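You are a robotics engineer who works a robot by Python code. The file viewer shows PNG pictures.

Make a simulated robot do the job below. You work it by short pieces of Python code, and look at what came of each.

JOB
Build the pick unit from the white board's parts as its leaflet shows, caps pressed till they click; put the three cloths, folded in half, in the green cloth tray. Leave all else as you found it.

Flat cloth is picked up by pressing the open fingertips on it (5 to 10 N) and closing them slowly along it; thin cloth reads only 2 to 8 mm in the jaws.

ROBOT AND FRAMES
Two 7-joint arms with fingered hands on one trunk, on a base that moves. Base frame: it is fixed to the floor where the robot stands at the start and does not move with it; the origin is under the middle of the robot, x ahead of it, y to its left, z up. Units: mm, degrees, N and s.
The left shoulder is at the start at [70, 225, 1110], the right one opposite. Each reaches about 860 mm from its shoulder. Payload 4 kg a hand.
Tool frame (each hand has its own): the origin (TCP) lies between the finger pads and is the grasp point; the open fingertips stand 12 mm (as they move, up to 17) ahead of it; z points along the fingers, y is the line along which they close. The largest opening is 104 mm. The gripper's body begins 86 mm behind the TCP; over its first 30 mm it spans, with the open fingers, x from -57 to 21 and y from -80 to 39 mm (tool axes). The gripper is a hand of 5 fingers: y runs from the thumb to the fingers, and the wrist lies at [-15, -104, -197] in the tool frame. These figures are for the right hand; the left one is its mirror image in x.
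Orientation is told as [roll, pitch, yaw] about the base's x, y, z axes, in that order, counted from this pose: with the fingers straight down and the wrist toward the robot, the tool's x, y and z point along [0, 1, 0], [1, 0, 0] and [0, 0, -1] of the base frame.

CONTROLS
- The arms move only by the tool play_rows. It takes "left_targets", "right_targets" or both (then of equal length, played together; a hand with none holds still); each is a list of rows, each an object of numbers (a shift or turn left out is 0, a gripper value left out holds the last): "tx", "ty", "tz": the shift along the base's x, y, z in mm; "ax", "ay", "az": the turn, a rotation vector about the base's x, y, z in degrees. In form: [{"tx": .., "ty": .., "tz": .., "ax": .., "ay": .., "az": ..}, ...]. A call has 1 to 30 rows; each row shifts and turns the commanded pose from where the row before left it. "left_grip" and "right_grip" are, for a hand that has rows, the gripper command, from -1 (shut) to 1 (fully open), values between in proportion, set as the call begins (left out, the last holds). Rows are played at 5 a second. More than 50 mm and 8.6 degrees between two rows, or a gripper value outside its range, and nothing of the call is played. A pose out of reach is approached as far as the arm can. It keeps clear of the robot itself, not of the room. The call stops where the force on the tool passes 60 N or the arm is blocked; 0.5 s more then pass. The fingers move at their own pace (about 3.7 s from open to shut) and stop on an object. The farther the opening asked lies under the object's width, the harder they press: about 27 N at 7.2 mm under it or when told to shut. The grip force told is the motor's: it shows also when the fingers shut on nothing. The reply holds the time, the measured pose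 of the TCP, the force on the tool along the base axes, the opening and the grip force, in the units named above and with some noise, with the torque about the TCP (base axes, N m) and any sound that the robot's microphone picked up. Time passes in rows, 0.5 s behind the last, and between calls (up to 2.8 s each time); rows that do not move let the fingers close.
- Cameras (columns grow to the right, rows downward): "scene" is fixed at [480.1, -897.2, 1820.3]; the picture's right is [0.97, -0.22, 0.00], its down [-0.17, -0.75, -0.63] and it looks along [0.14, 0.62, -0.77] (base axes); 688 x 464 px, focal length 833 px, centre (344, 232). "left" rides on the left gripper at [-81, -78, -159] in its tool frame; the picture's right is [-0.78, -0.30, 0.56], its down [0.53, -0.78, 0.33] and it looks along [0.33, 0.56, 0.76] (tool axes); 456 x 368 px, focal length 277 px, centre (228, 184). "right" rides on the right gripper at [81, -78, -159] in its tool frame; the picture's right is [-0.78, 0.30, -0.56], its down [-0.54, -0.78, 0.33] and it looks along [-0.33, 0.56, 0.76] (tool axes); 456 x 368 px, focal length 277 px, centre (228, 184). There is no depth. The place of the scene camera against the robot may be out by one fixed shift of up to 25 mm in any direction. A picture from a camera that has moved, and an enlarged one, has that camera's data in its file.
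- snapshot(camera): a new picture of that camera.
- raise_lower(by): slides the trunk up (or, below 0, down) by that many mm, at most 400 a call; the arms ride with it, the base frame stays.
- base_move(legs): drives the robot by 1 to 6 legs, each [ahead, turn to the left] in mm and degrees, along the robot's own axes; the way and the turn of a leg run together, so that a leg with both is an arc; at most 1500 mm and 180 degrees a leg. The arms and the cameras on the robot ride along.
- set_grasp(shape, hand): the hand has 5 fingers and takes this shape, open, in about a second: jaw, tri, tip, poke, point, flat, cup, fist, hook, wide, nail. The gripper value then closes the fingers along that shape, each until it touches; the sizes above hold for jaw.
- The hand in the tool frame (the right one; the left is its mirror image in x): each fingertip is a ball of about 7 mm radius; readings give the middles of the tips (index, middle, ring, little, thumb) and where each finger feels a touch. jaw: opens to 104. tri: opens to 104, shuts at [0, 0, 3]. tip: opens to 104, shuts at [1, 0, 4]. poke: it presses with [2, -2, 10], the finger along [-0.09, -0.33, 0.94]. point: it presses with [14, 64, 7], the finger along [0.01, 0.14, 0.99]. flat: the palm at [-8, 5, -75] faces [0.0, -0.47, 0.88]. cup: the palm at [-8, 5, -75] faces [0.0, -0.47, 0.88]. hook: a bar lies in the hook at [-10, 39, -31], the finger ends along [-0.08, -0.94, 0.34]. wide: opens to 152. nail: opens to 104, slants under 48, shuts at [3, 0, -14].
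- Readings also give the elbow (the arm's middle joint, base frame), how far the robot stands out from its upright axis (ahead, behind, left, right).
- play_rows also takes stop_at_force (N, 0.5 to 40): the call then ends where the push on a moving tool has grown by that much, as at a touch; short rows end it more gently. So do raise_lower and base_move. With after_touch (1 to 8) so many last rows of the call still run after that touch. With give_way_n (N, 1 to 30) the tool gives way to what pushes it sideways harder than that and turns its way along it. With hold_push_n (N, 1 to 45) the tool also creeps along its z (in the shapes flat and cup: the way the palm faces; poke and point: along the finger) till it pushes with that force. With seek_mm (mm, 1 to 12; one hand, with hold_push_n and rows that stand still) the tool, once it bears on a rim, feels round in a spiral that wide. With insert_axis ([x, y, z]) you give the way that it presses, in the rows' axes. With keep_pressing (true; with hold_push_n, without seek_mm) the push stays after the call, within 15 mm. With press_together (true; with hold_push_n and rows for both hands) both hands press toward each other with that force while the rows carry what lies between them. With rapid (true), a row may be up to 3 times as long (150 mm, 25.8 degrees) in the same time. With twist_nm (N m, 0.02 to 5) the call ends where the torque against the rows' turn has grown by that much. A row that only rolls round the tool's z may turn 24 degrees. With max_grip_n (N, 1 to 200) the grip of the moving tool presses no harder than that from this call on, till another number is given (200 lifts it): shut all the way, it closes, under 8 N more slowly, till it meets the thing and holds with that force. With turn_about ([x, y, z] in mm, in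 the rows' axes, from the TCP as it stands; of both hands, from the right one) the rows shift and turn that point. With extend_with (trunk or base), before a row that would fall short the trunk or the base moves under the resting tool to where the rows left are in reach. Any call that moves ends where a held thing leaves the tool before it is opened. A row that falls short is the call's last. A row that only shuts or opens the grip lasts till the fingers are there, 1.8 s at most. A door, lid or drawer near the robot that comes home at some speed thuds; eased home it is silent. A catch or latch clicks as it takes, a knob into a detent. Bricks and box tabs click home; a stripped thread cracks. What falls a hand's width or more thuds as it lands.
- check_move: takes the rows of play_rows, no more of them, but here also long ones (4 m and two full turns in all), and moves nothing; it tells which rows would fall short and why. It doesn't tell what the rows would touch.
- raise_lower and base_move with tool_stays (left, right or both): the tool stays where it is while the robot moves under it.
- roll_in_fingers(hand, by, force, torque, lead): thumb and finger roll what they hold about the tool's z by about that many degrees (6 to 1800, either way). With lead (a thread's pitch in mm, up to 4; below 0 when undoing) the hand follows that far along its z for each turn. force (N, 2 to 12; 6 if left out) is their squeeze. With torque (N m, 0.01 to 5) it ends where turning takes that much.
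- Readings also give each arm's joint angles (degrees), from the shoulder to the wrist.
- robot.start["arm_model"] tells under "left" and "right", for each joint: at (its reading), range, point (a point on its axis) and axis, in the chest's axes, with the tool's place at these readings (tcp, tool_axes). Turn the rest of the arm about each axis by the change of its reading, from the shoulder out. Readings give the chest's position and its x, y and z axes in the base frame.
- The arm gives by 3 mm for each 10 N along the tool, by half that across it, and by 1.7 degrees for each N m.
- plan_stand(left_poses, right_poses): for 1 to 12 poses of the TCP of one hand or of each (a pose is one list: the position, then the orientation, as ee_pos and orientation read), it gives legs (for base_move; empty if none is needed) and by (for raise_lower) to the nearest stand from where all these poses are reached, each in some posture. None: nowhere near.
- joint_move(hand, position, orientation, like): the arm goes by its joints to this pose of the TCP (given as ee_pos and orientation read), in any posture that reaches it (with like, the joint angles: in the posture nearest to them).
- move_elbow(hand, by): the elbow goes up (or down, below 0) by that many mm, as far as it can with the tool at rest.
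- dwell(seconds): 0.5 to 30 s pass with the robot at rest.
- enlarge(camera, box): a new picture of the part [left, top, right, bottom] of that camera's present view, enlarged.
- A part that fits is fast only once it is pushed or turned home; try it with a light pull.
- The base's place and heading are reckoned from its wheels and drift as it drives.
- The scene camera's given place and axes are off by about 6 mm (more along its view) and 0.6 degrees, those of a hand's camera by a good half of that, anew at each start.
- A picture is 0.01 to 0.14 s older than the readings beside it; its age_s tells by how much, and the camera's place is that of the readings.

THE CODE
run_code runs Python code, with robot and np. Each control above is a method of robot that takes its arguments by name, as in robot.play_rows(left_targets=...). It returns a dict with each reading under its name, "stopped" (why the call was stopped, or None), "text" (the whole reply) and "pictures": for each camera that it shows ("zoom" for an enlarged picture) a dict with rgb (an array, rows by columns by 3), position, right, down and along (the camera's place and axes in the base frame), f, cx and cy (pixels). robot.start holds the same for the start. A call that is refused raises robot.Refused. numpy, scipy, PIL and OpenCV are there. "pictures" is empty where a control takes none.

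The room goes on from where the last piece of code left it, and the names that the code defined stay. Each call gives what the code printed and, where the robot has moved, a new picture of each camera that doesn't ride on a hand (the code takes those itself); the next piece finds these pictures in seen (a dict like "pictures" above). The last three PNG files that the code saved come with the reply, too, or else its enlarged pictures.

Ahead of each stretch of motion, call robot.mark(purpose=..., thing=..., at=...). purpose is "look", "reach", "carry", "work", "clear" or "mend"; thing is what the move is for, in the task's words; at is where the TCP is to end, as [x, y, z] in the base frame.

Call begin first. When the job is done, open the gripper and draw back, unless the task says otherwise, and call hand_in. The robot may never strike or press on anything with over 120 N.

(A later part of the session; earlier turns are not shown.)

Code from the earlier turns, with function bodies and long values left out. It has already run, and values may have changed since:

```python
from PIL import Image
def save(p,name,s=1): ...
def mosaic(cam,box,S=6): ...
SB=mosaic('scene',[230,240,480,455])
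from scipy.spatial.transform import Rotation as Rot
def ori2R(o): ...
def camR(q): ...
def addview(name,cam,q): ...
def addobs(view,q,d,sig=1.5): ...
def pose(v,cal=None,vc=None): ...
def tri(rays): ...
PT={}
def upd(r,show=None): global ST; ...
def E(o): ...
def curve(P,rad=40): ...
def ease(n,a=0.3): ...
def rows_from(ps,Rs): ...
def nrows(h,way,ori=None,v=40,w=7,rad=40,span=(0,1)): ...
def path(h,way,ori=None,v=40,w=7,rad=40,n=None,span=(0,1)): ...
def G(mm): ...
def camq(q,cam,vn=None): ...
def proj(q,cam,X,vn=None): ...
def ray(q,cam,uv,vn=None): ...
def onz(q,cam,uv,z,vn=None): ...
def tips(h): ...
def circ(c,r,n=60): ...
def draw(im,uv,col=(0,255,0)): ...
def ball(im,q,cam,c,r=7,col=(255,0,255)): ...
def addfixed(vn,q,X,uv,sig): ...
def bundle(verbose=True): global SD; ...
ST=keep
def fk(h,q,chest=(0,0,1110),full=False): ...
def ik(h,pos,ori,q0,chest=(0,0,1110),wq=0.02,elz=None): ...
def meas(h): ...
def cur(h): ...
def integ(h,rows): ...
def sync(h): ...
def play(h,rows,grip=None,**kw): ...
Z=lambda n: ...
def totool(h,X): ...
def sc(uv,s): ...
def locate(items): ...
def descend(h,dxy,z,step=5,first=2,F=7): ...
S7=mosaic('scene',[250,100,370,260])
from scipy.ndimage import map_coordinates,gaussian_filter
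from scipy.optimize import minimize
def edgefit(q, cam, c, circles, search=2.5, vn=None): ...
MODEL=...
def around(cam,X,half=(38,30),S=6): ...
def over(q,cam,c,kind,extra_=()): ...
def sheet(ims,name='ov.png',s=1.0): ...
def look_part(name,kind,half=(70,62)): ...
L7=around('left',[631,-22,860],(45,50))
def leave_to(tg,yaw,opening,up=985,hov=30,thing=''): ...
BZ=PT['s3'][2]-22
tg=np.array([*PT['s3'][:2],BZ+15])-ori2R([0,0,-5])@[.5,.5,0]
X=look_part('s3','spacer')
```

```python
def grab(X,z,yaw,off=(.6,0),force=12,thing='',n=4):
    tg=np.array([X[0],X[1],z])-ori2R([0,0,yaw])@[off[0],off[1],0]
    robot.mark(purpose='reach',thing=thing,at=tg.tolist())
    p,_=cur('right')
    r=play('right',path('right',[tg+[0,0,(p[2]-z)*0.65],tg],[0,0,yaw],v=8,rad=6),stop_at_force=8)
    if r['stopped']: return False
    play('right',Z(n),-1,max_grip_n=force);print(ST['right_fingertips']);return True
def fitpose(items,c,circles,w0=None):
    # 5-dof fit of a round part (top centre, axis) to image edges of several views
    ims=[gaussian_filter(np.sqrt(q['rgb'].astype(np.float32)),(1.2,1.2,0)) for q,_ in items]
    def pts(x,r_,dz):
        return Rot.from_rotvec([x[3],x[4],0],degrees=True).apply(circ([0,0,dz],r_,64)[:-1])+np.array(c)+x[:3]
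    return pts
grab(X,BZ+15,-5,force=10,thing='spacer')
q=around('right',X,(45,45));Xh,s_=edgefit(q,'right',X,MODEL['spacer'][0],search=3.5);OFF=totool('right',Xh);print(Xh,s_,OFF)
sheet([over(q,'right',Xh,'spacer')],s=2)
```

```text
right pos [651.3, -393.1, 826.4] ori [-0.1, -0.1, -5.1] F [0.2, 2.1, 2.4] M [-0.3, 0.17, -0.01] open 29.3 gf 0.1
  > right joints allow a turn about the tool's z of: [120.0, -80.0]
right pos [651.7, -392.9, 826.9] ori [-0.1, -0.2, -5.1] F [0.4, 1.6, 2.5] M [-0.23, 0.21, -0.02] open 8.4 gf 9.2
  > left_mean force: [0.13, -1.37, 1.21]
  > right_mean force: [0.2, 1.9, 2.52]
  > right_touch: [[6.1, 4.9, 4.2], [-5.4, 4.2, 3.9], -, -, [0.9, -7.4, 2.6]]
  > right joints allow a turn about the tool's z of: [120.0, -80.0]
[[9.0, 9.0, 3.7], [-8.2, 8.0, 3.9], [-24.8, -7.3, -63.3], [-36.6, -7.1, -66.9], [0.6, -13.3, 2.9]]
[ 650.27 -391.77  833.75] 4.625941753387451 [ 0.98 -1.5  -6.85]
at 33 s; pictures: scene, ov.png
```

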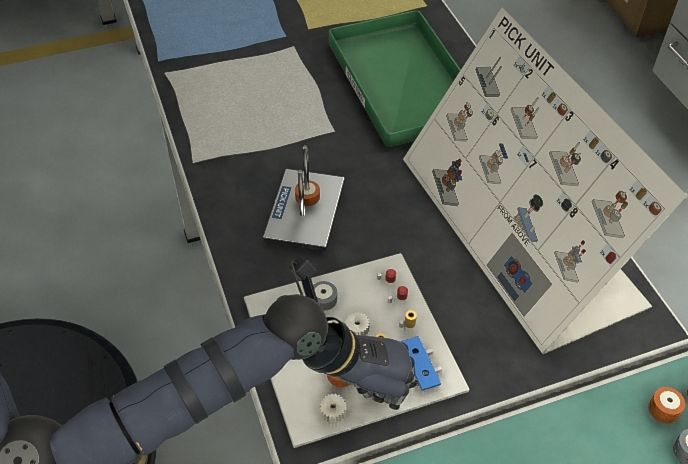

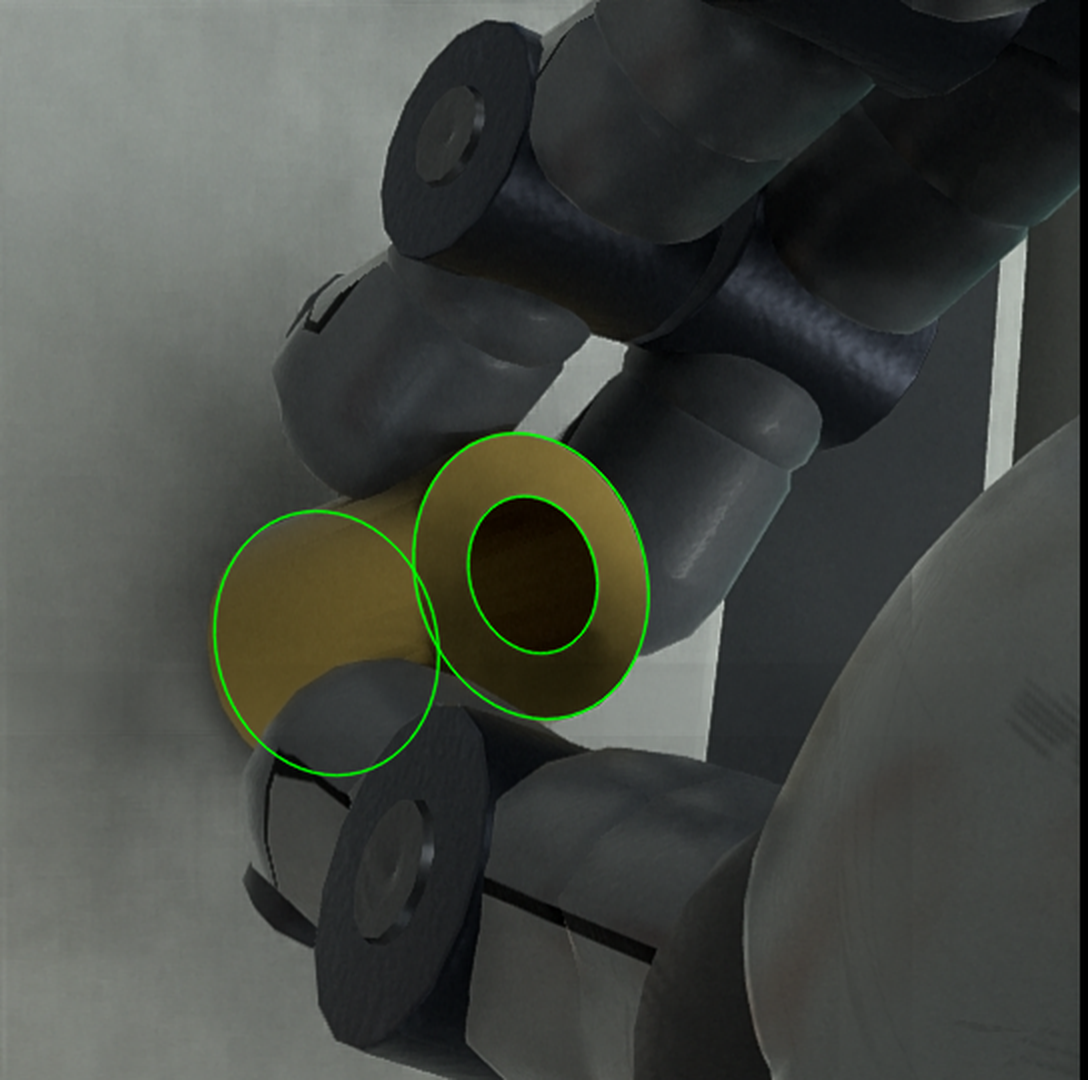

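```python
DS=np.array([-1.0,.3,0])
def carry_to(shaft,yaw,OFF,hgt,thing,zend,gap=12):
    p,_=cur('right');Rt=ori2R([0,0,yaw])
    tg=PT[shaft]+DS+[0,0,gap+hgt+OFF[2]]-Rt@[OFF[0],OFF[1],0]
    top=max(tg[2]+30,985);d=(p-tg)*[1,1,0];d/=np.linalg.norm(d)
    way=[p+[0,0,70],np.r_[(tg+d*90)[:2],top],np.r_[tg[:2],top],tg]
    rows=path('right',way,[0,0,yaw],v=46,rad=40,span=(.12,.85))
    c=robot.check_move(right_targets=rows)['text'];assert c.startswith('every row'),c
    robot.mark(purpose='carry',thing=thing,at=[tg[0],tg[1],zend])
    return play('right',rows)
def plate_shift(q,cam):
    # pixel error of the left camera, from the plate's label against the first look
    return None
def hover_check(shaft,kind,OFF):
    Rt=ori2R(ST['right_orientation']);H0=np.array(ST['right_ee_pos'])+Rt@OFF
    out=[];ims=[];rays=[]
    for cam,half in(('scene',(26,40)),('left',(26,40)),('right',(45,40))):
        q=around(cam,H0-[0,0,14],half)
        X,s_=edgefit(q,cam,H0,MODEL[kind][0],search=3.5)
        print(cam,X-PT[shaft],round(s_,2))
        p,_=camq(q,cam);rays.append((p,X-p))
        ims.append(over(q,cam,X,kind,[(PT[shaft]-[0,0,z],4) for z in(2,25)]+[(PT[shaft],2.4)]))
    X=tri(rays);print('hole - tip',X-PT[shaft],'resid',[round(float(np.linalg.norm(np.cross(X-p,d/np.linalg.norm(d)))),2) for p,d in rays])
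    sheet(ims,s=1.7);return X-PT[shaft]
carry_to('TS',-5,OFF,22,'spacer',851)
e=hover_check('TS','spacer',OFF)
```

```text
right pos [616.4, -55.5, 943.7] ori [0.2, 0.3, -4.7] F [0.4, -0.1, -0.7] M [0.09, 0.02, 0.17] open 8.0 gf 10.2
  > right_touch: [[4.9, 4.4, 4.3], [-5.1, 5.3, 3.9], -, -, [0.7, -8.2, 3.2]]
  > right joints allow a turn about the tool's z of: [100.0, -140.0]
scene [-0.83  0.25 34.65] 3.26
left [-0.03  1.08 34.65] 4.34
right [-0.9   0.36 34.65] 5.5
hole - tip [-0.49  0.51 34.41] resid [0.3, 0.66, 0.42]
at 37 s; pictures: scene, ov.png
```

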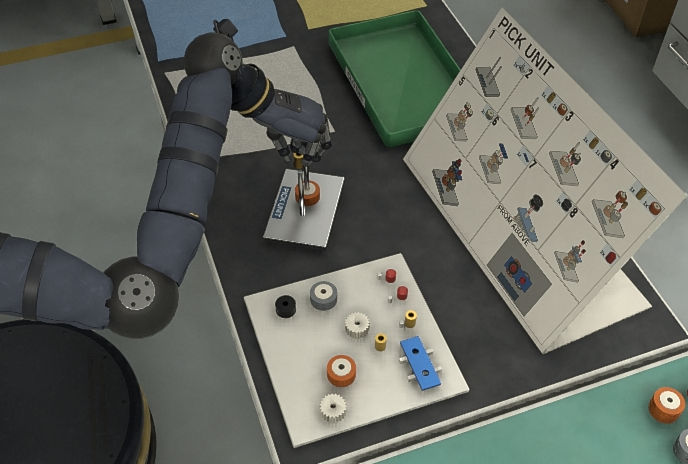

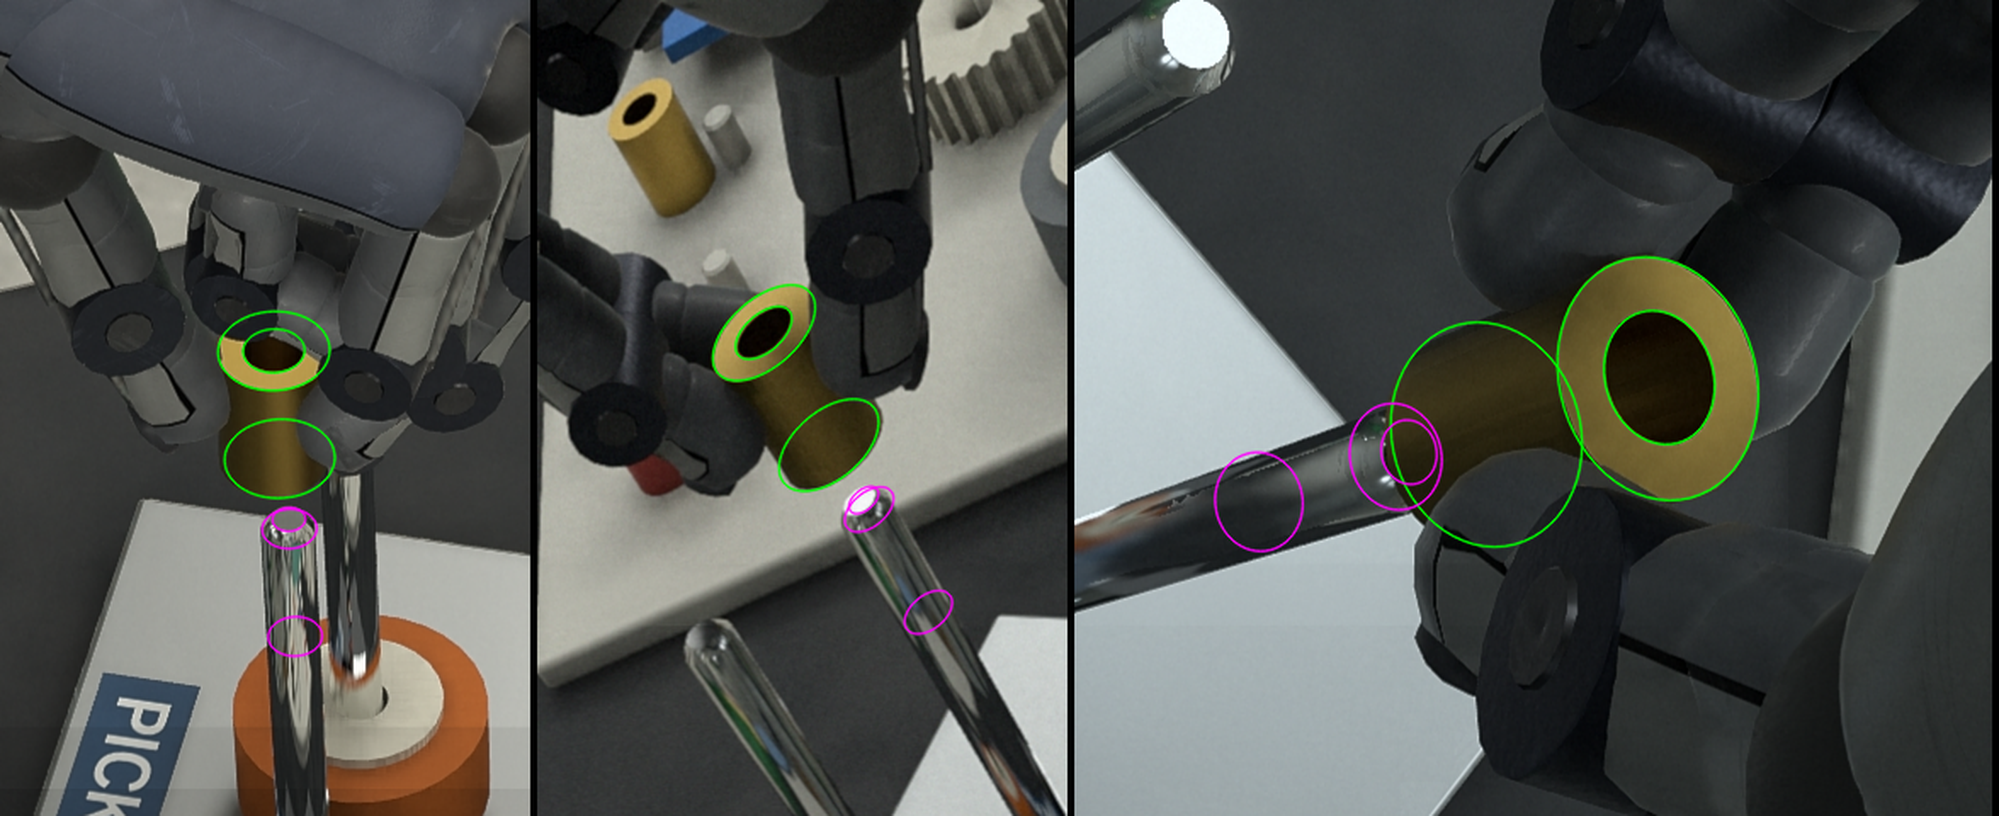

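```python
r=descend('right',(0.8,-0.35),851)
def peek(z=880,s=1.7):
    c=np.r_[(PT['TL'][:2]+PT['TS'][:2])/2,z]
    sheet([around('scene',c,(40,52))['rgb'],around('left',c,(48,52))['rgb']],'pk.png',s)
peek()
```

```text
right pos [617.6, -55.7, 850.4] ori [0.3, 0.3, -4.7] F [-0.1, -0.5, 2.0] M [-0.04, 0.16, 0.12] open 8.0 gf 9.7
  > right_touch: [[5.5, 4.2, 3.6], [-5.0, 5.1, 4.2], -, -, [-0.2, -7.9, 2.6]]
  > right joints allow a turn about the tool's z of: [110.0, -130.0]
at 41 s; pictures: scene, pk.png
```

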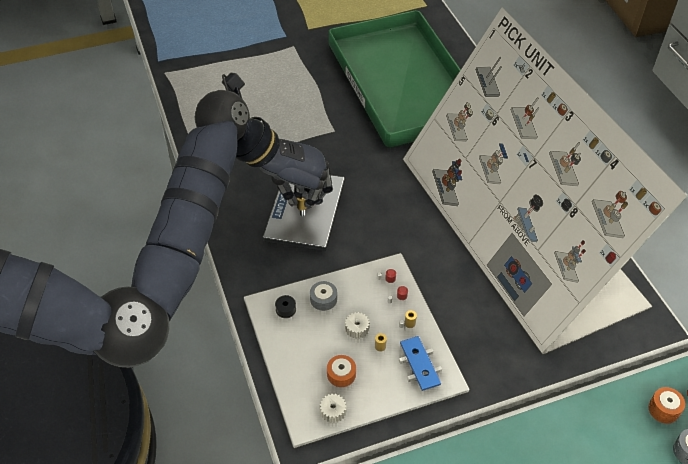

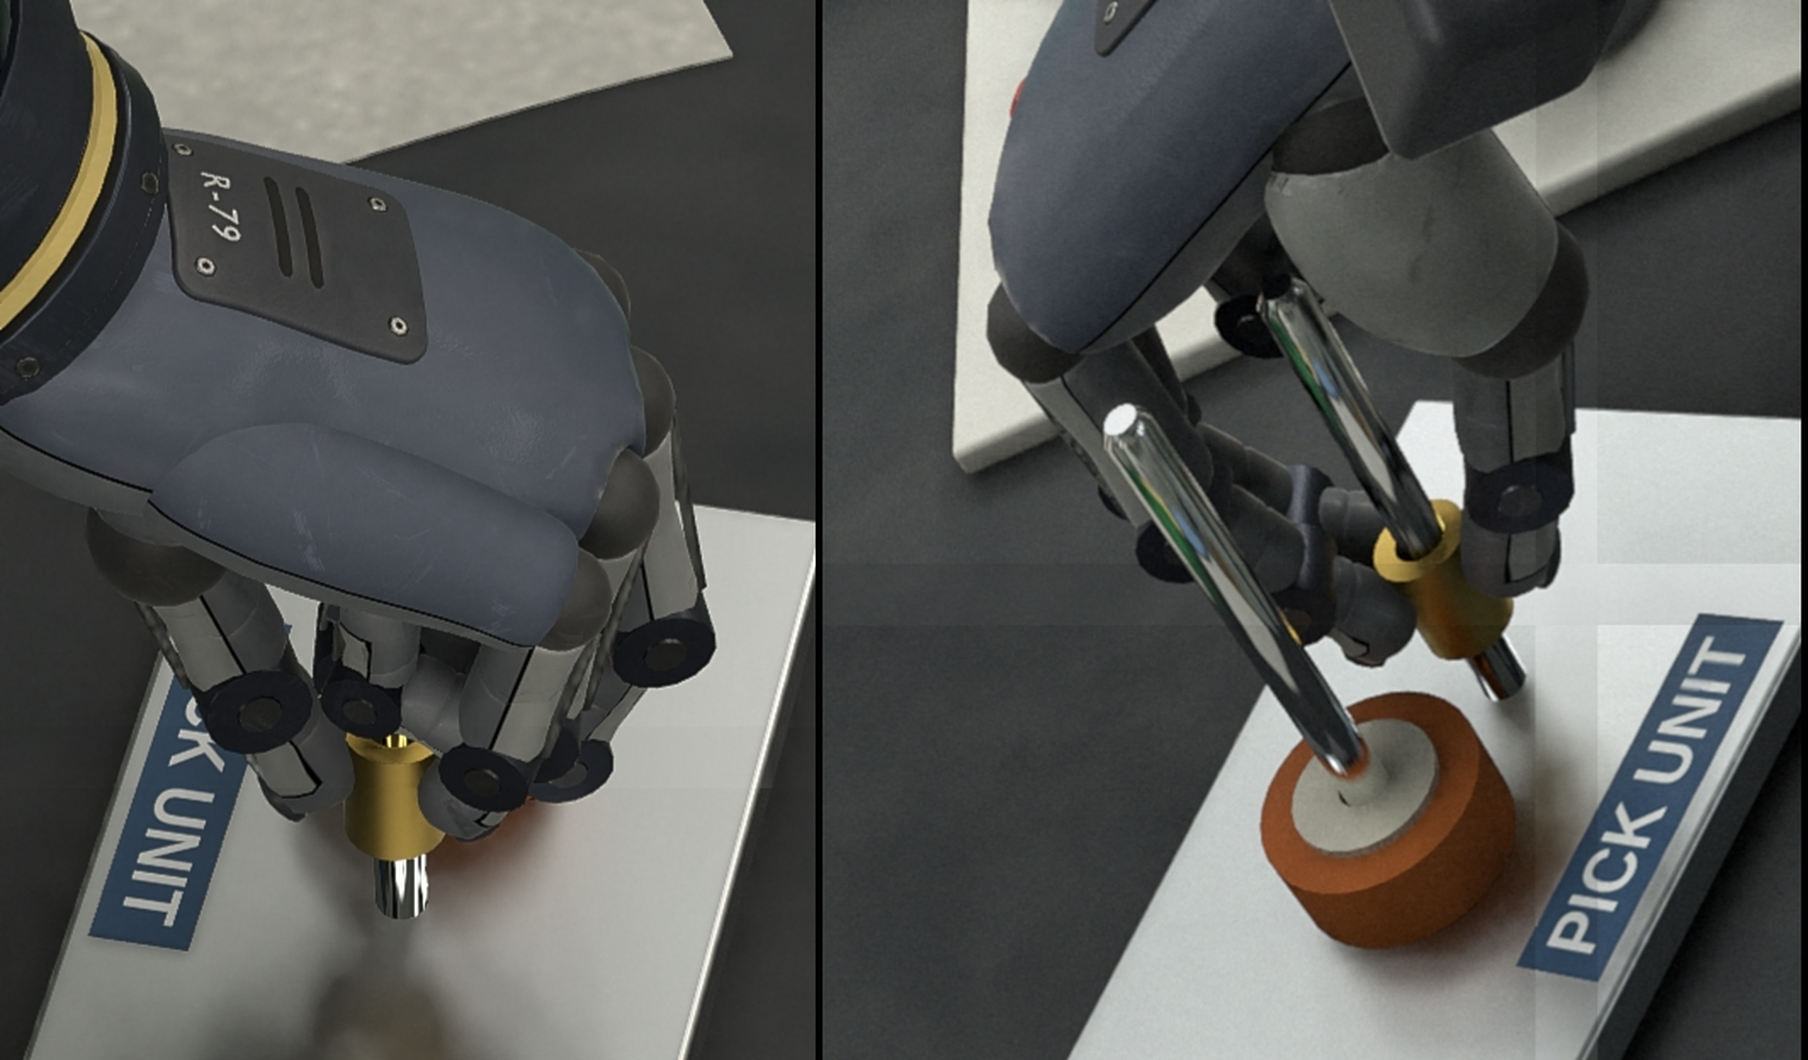

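```python
robot.mark(purpose='clear',thing='spacer',at=[617,-56,960])
play('right',Z(2),G(26))
tg=np.array([*PT['s2'][:2],BZ+15])-ori2R([0,0,48])@[.6,0,0]
leave_to(tg,48,26,thing='spacer')
print(ST['right_joint angles'],ST['right_fingertips'])
X=look_part('s2','spacer');peek()
```

```text
right pos [617.7, -55.5, 850.4] ori [0.3, 0.3, -4.7] F [0.3, 0.0, 2.1] M [-0.05, 0.17, 0.11] open 26.6 gf 0.1
  > left_mean force: [0.53, -1.76, 1.59]
  > right_mean force: [0.32, -0.09, 2.06]
  > right joints allow a turn about the tool's z of: [110.0, -130.0]
right pos [673.4, -317.7, 856.2] ori [-0.1, 0.0, 47.9] F [1.7, 0.3, 0.7] M [0.04, 0.33, 0.14] open 26.6 gf 0.1
  > right joints allow a turn about the tool's z of: [160.0, -30.0]
[63.5, 40.8, -45.7, 59.4, 83.1, -72.3, -41.6] [[8.9, 19.4, 4.1], [-8.1, 19.2, 3.8], [-25.6, -6.9, -56.5], [-36.2, -8.9, -61.7], [0.6, -21.3, 2.9]]
s2 seen at [ 673.15 -316.96  833.75] expected [ 673.42 -316.61  833.75] score 4.74 tool [ 0.72  0.38 22.45]
at 46 s; pictures: scene, ov.png, pk.png
```

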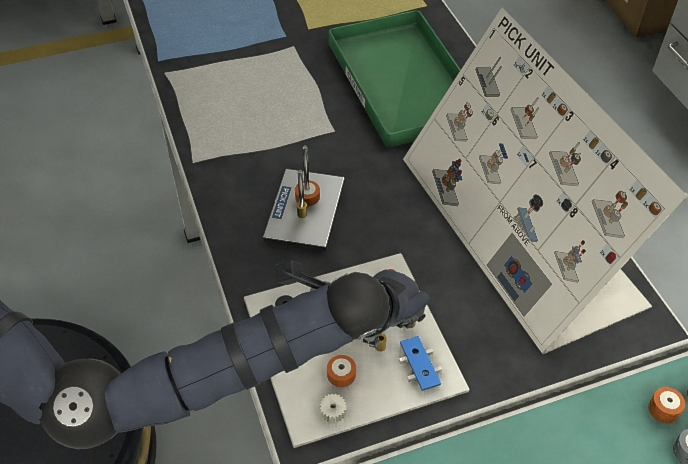

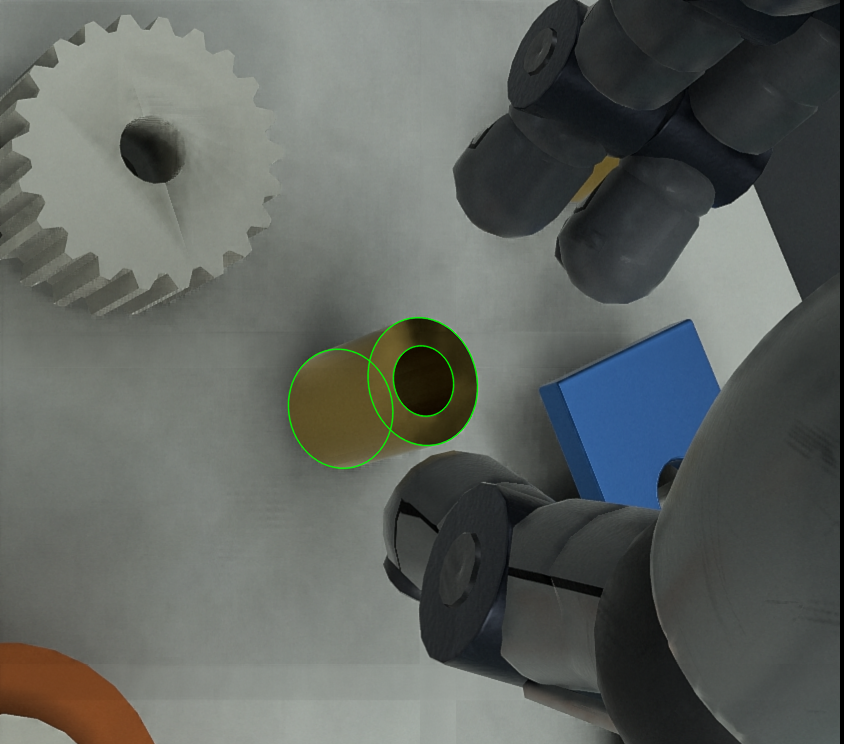

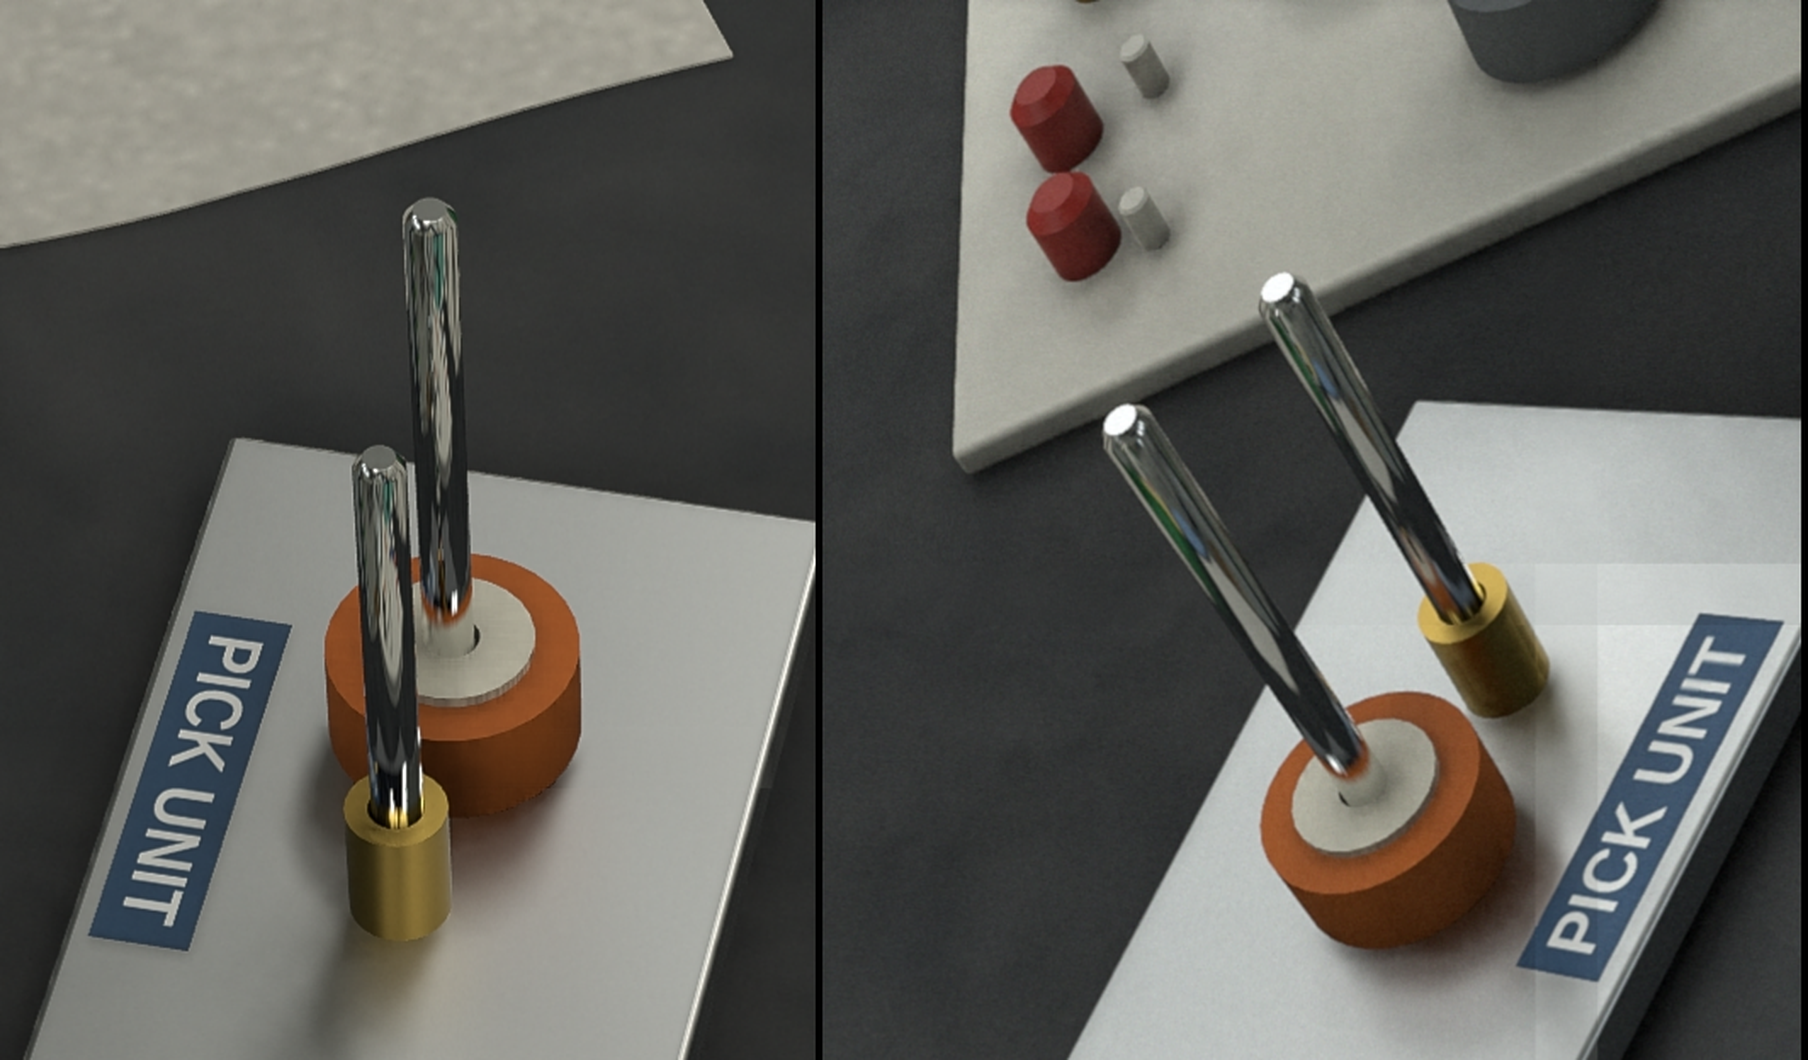

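```python
def inhand(X,kind):
    q=around('right',X,(50,48));Xh,s_=edgefit(q,'right',X,MODEL[kind][0],search=3.5);O=totool('right',Xh);print('in hand',O,round(s_,2))
    sheet([over(q,'right',Xh,kind)],'ih.png',1.5);return O,s_
def held():
    t=ST.get('right_touch') or [None]*5
    return t[4] is not None and (t[0] is not None and t[1] is not None)
ok=grab(X,BZ+15,48,force=10,thing='spacer')
OFF,s_=inhand(X,'spacer')
if ok and held() and s_>3.5 and np.linalg.norm(OFF[:2]-[1,-1.5])<2:
    DS=np.array([-.6,.15,0])
    carry_to('TL',15,OFF,22,'spacer',866)
    e=hover_check('TL','spacer',OFF)
```

```text
right pos [673.6, -317.7, 827.2] ori [-0.1, 0.1, 47.8] F [0.6, -0.7, 1.0] M [0.0, 0.24, 0.15] open 26.6 gf 0.1
  > right joints allow a turn about the tool's z of: [160.0, -30.0]
right pos [673.8, -317.6, 827.4] ori [-0.2, 0.0, 47.8] F [0.1, -0.6, 2.1] M [0.08, 0.17, 0.05] open 6.1 gf 6.6
  > left_mean force: [1.14, -1.35, 0.5]
  > right_mean force: [0.41, -0.75, 1.54]
  > right_touch: [[6.4, 5.0, 3.6], [-6.2, 4.4, 3.8], -, -, [1.2, -8.0, 3.0]]
  > right joints allow a turn about the tool's z of: [160.0, -30.0]
[[9.0, 10.0, 4.7], [-8.9, 8.8, 4.6], [-25.3, -7.0, -63.5], [-35.9, -8.2, -68.0], [1.4, -12.7, 3.0]]
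in hand [ 1.54 -1.05 -6.36] 3.99
right pos [632.0, -22.2, 958.4] ori [0.1, 0.0, 15.1] F [1.4, 0.6, 0.4] M [-0.3, 0.31, 0.01] open 6.8 gf 10.3
  > right_touch: [[5.6, 5.2, 4.3], [-5.3, 3.6, 4.5], -, -, [1.8, -8.1, 2.9]]
  > right joints allow a turn about the tool's z of: [110.0, -100.0]
scene [ 0.06  0.24 33.04] 4.05
left [ 0.62  1.6  33.04] 4.41
right [-0.47  0.52 33.04] 4.24
hole - tip [ 0.35  0.67 32.5 ] resid [0.23, 0.7, 0.59]
at 53 s; pictures: scene, ih.png, ov.png
```

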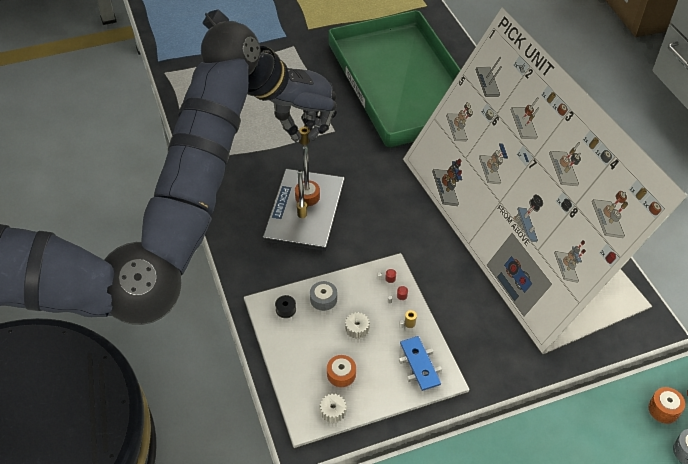

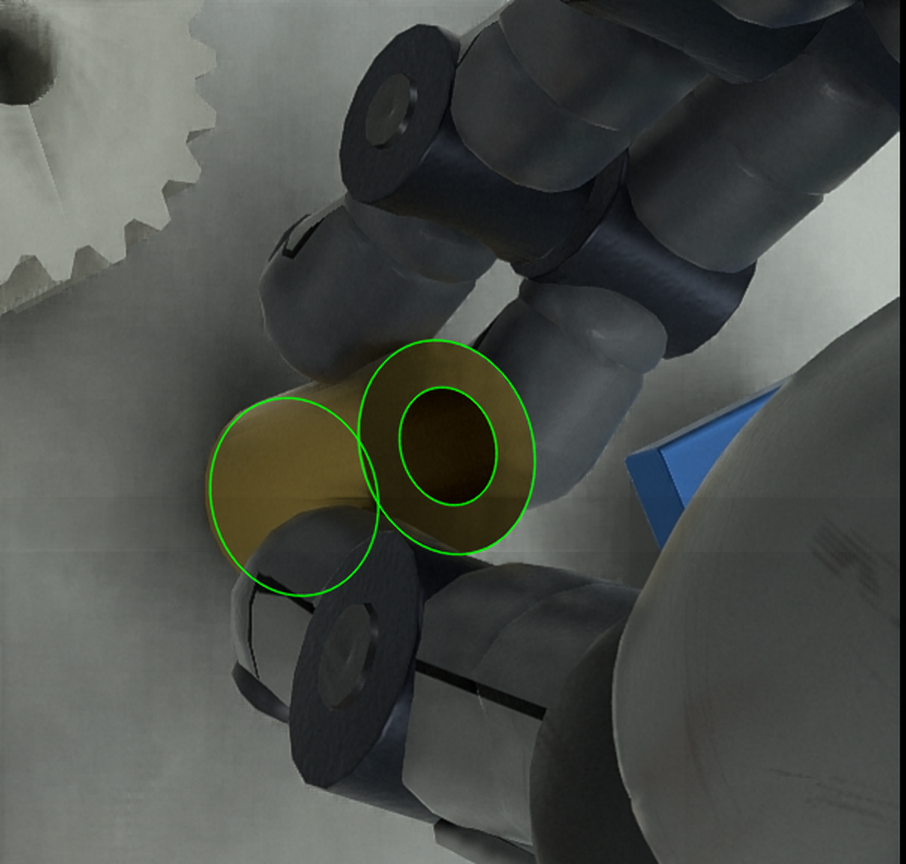

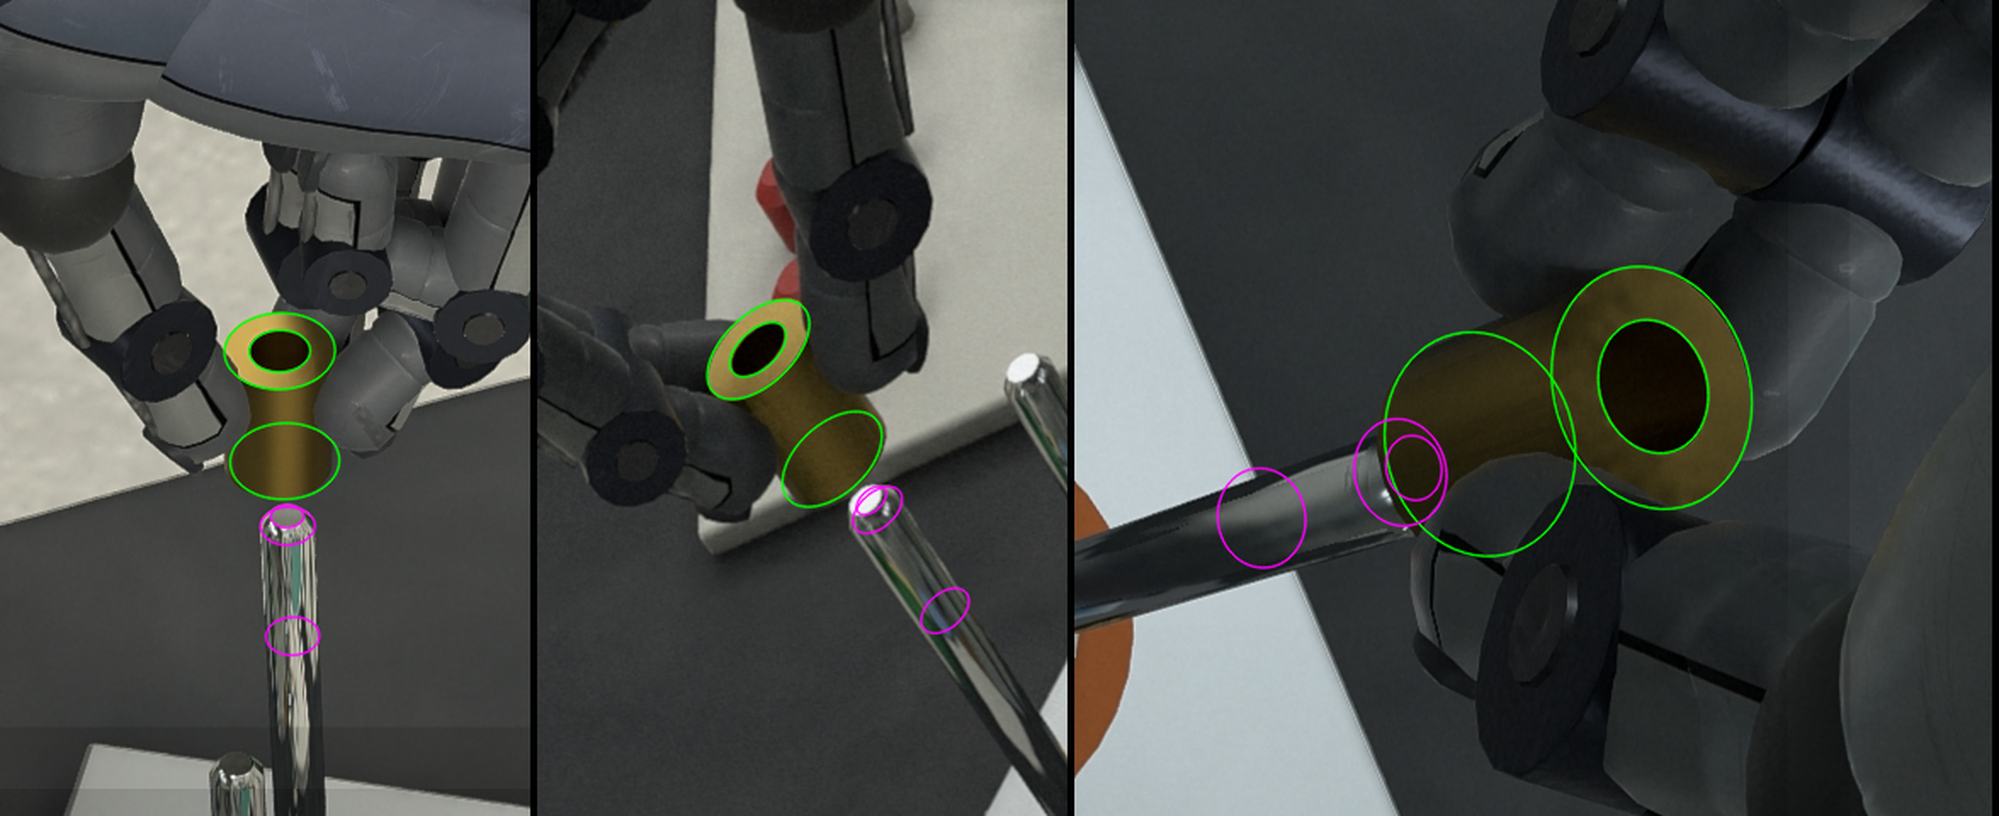

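```python
r=descend('right',(0.4,-0.5),866)
peek()
if not r['stopped'] and held():
    robot.mark(purpose='clear',thing='spacer',at=[632,-22,960])
    play('right',Z(2),G(26))
    tg=np.array([*PT['grey'][:2],BZ+15])-ori2R([0,0,-28])@[.8,0,0]
    leave_to(tg,-28,55,thing='grey roller')
    X=look_part('grey','roller')
```

```text
right pos [632.3, -22.9, 866.1] ori [0.1, 0.1, 15.2] F [0.4, 0.1, 2.2] M [0.04, 0.1, 0.05] open 5.7 gf 9.7
  > right_touch: [[6.0, 5.6, 4.2], [-4.7, 4.3, 5.4], -, -, [0.6, -8.7, 3.0]]
  > right joints allow a turn about the tool's z of: [110.0, -100.0]
right pos [632.4, -23.0, 866.6] ori [0.1, 0.0, 15.2] F [0.4, 0.1, 2.6] M [0.04, 0.12, 0.05] open 26.2 gf 0.0
  > left_mean force: [0.42, -1.0, 0.4]
  > right_mean force: [0.26, 0.08, 2.28]
  > right joints allow a turn about the tool's z of: [110.0, -100.0]
right pos [612.5, -221.1, 856.0] ori [0.1, 0.0, -28.2] F [1.2, 0.1, 1.8] M [0.07, 0.38, 0.01] open 54.3 gf 0.0
  > right joints allow a turn about the tool's z of: [130.0, -170.0]
grey seen at [ 613.75 -220.13  833.64] expected [ 613.37 -220.58  833.64] score 5.37 tool [ 1.41  0.64 22.36]
at 62 s; pictures: scene, pk.png, ov.png
```

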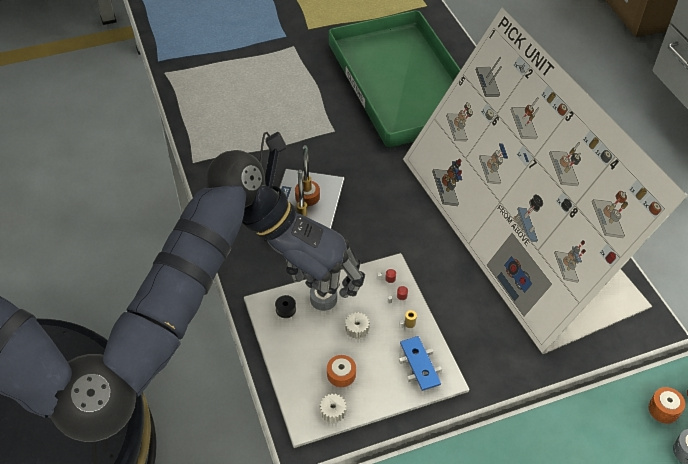

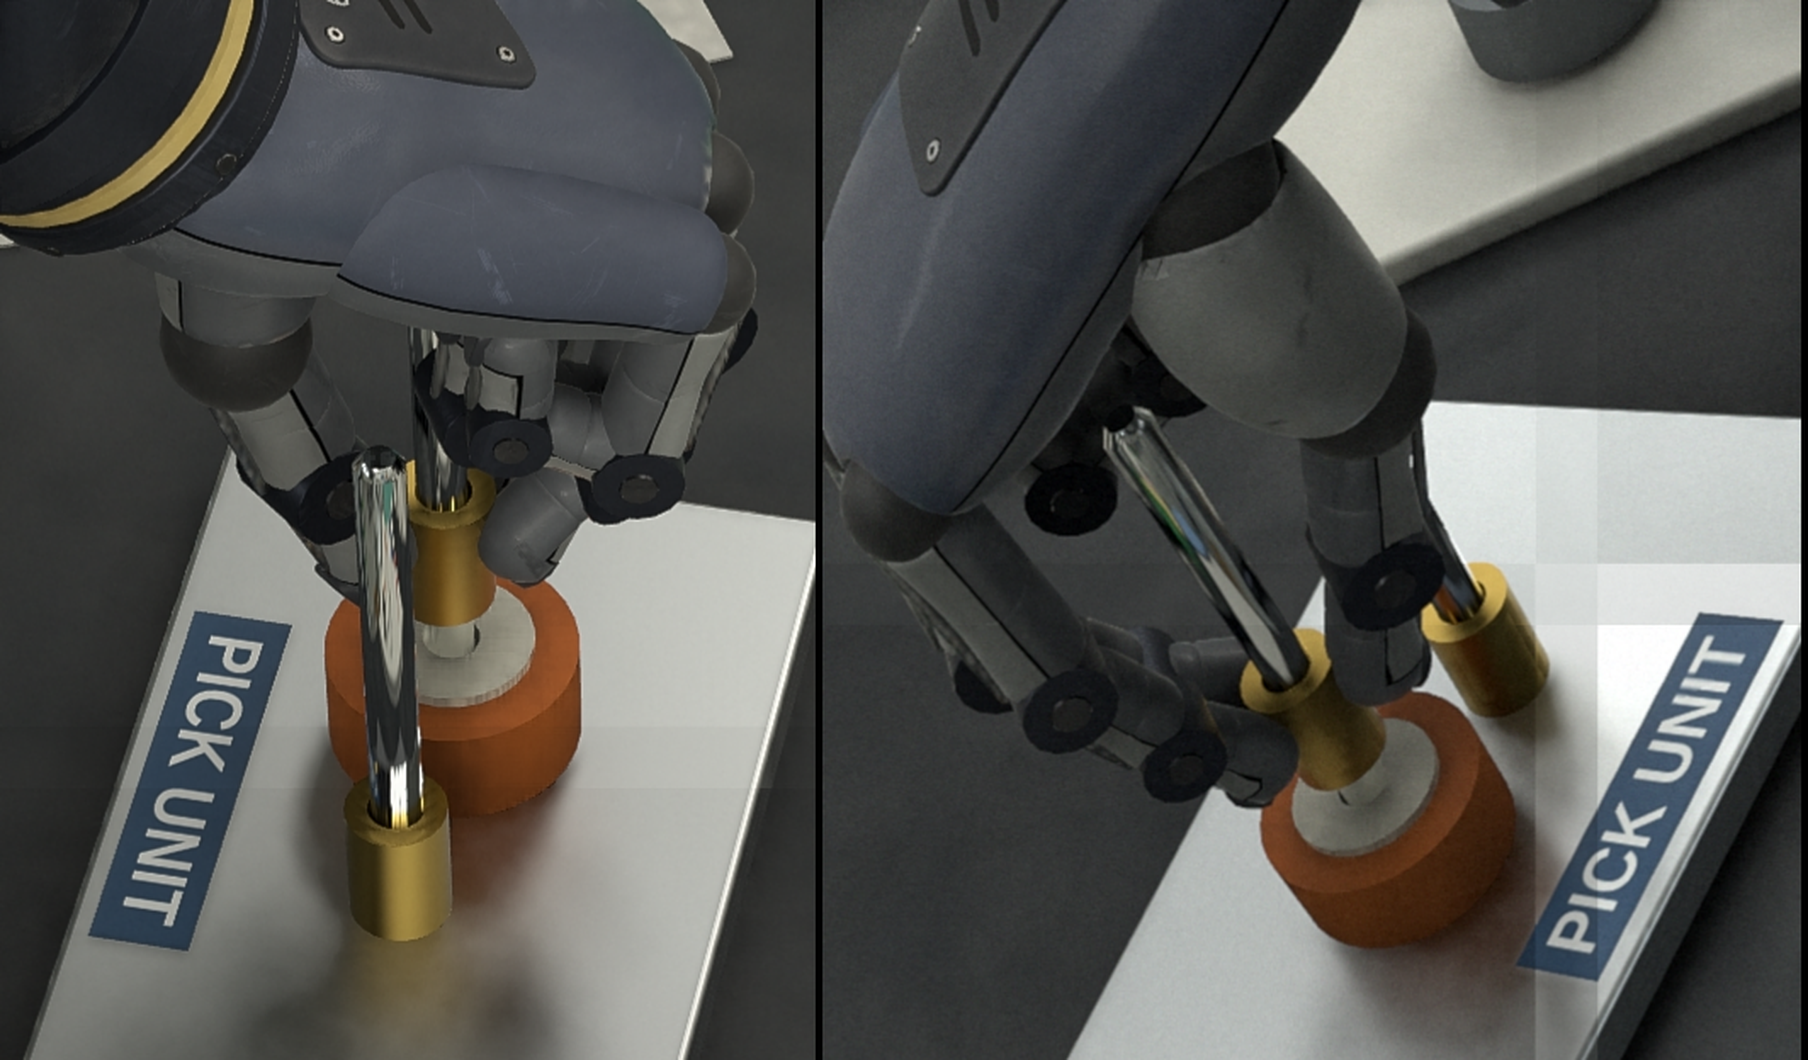

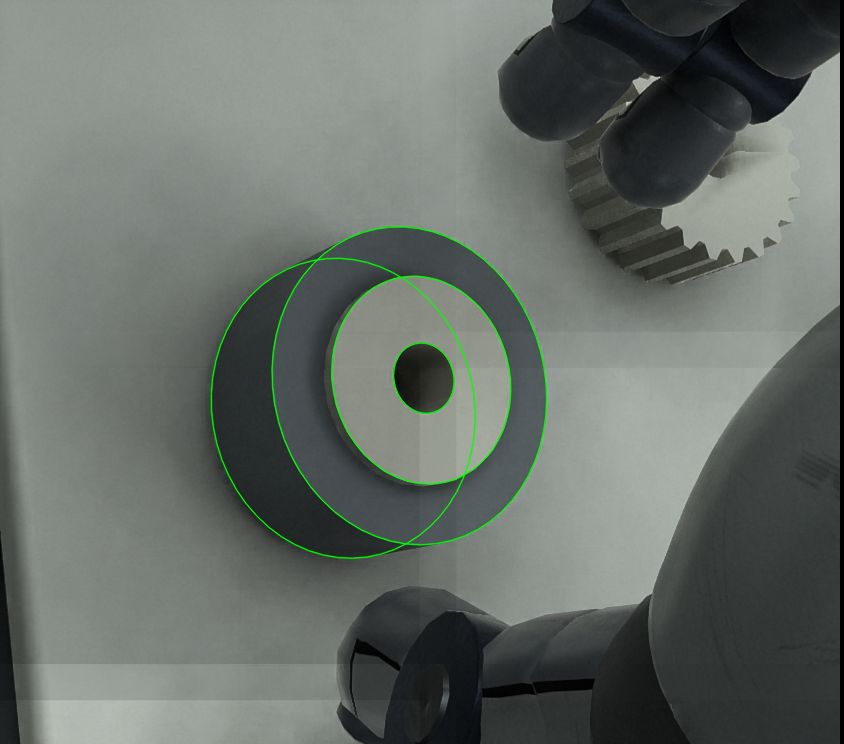

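```python
ok=grab(X,BZ+15,-28,off=(1,-.8),force=12,thing='grey roller',n=5)
OFF,s_=inhand(X,'roller')
if ok and held() and s_>3.5 and np.linalg.norm(OFF[:2]-[1,-2])<2:
    DS=np.array([-.3,0,0])
    carry_to('TS',-10,OFF,22,'grey roller',854.5)
    e=hover_check('TS','roller',OFF)
```

```text
right pos [614.1, -221.1, 826.9] ori [0.0, 0.0, -28.1] F [0.1, 1.5, 0.0] M [-0.11, -0.05, -0.21] open 54.3 gf 0.1
  > right joints allow a turn about the tool's z of: [120.0, -160.0]
right pos [614.1, -221.2, 826.9] ori [0.1, 0.0, -28.1] F [0.2, 1.5, 0.1] M [-0.11, -0.02, -0.22] open 33.8 gf 12.0
  > left_mean force: [0.13, -1.24, 0.37]
  > right_mean force: [0.11, 1.45, 0.22]
  > right_touch: [[8.5, 18.2, 4.0], [-7.0, 17.6, 4.4], -, -, [1.0, -20.3, 3.1]]
  > right joints allow a turn about the tool's z of: [120.0, -160.0]
[[9.7, 23.1, 3.7], [-8.1, 21.5, 3.6], [-25.7, -7.0, -62.7], [-36.5, -7.2, -68.5], [-0.2, -24.3, 3.1]]
in hand [ 1.3  -1.17 -6.74] 5.03
right pos [616.8, -56.3, 943.3] ori [-0.3, 0.3, -10.1] F [0.4, -1.5, 1.5] M [0.22, 0.16, 0.16] open 33.8 gf 11.9
  > right_touch: [[8.0, 18.1, 4.4], [-7.2, 17.4, 4.2], -, -, [1.5, -20.1, 3.2]]
  > right joints allow a turn about the tool's z of: [100.0, -140.0]
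scene [ 0.33  0.31 34.13] 2.04
left [ 0.76  0.74 34.13] 3.62
right [-0.17  0.19 34.13] 5.03
hole - tip [ 0.36  0.36 34.02] resid [0.04, 0.53, 0.54]
at 68 s; pictures: scene, ih.png, ov.png
```

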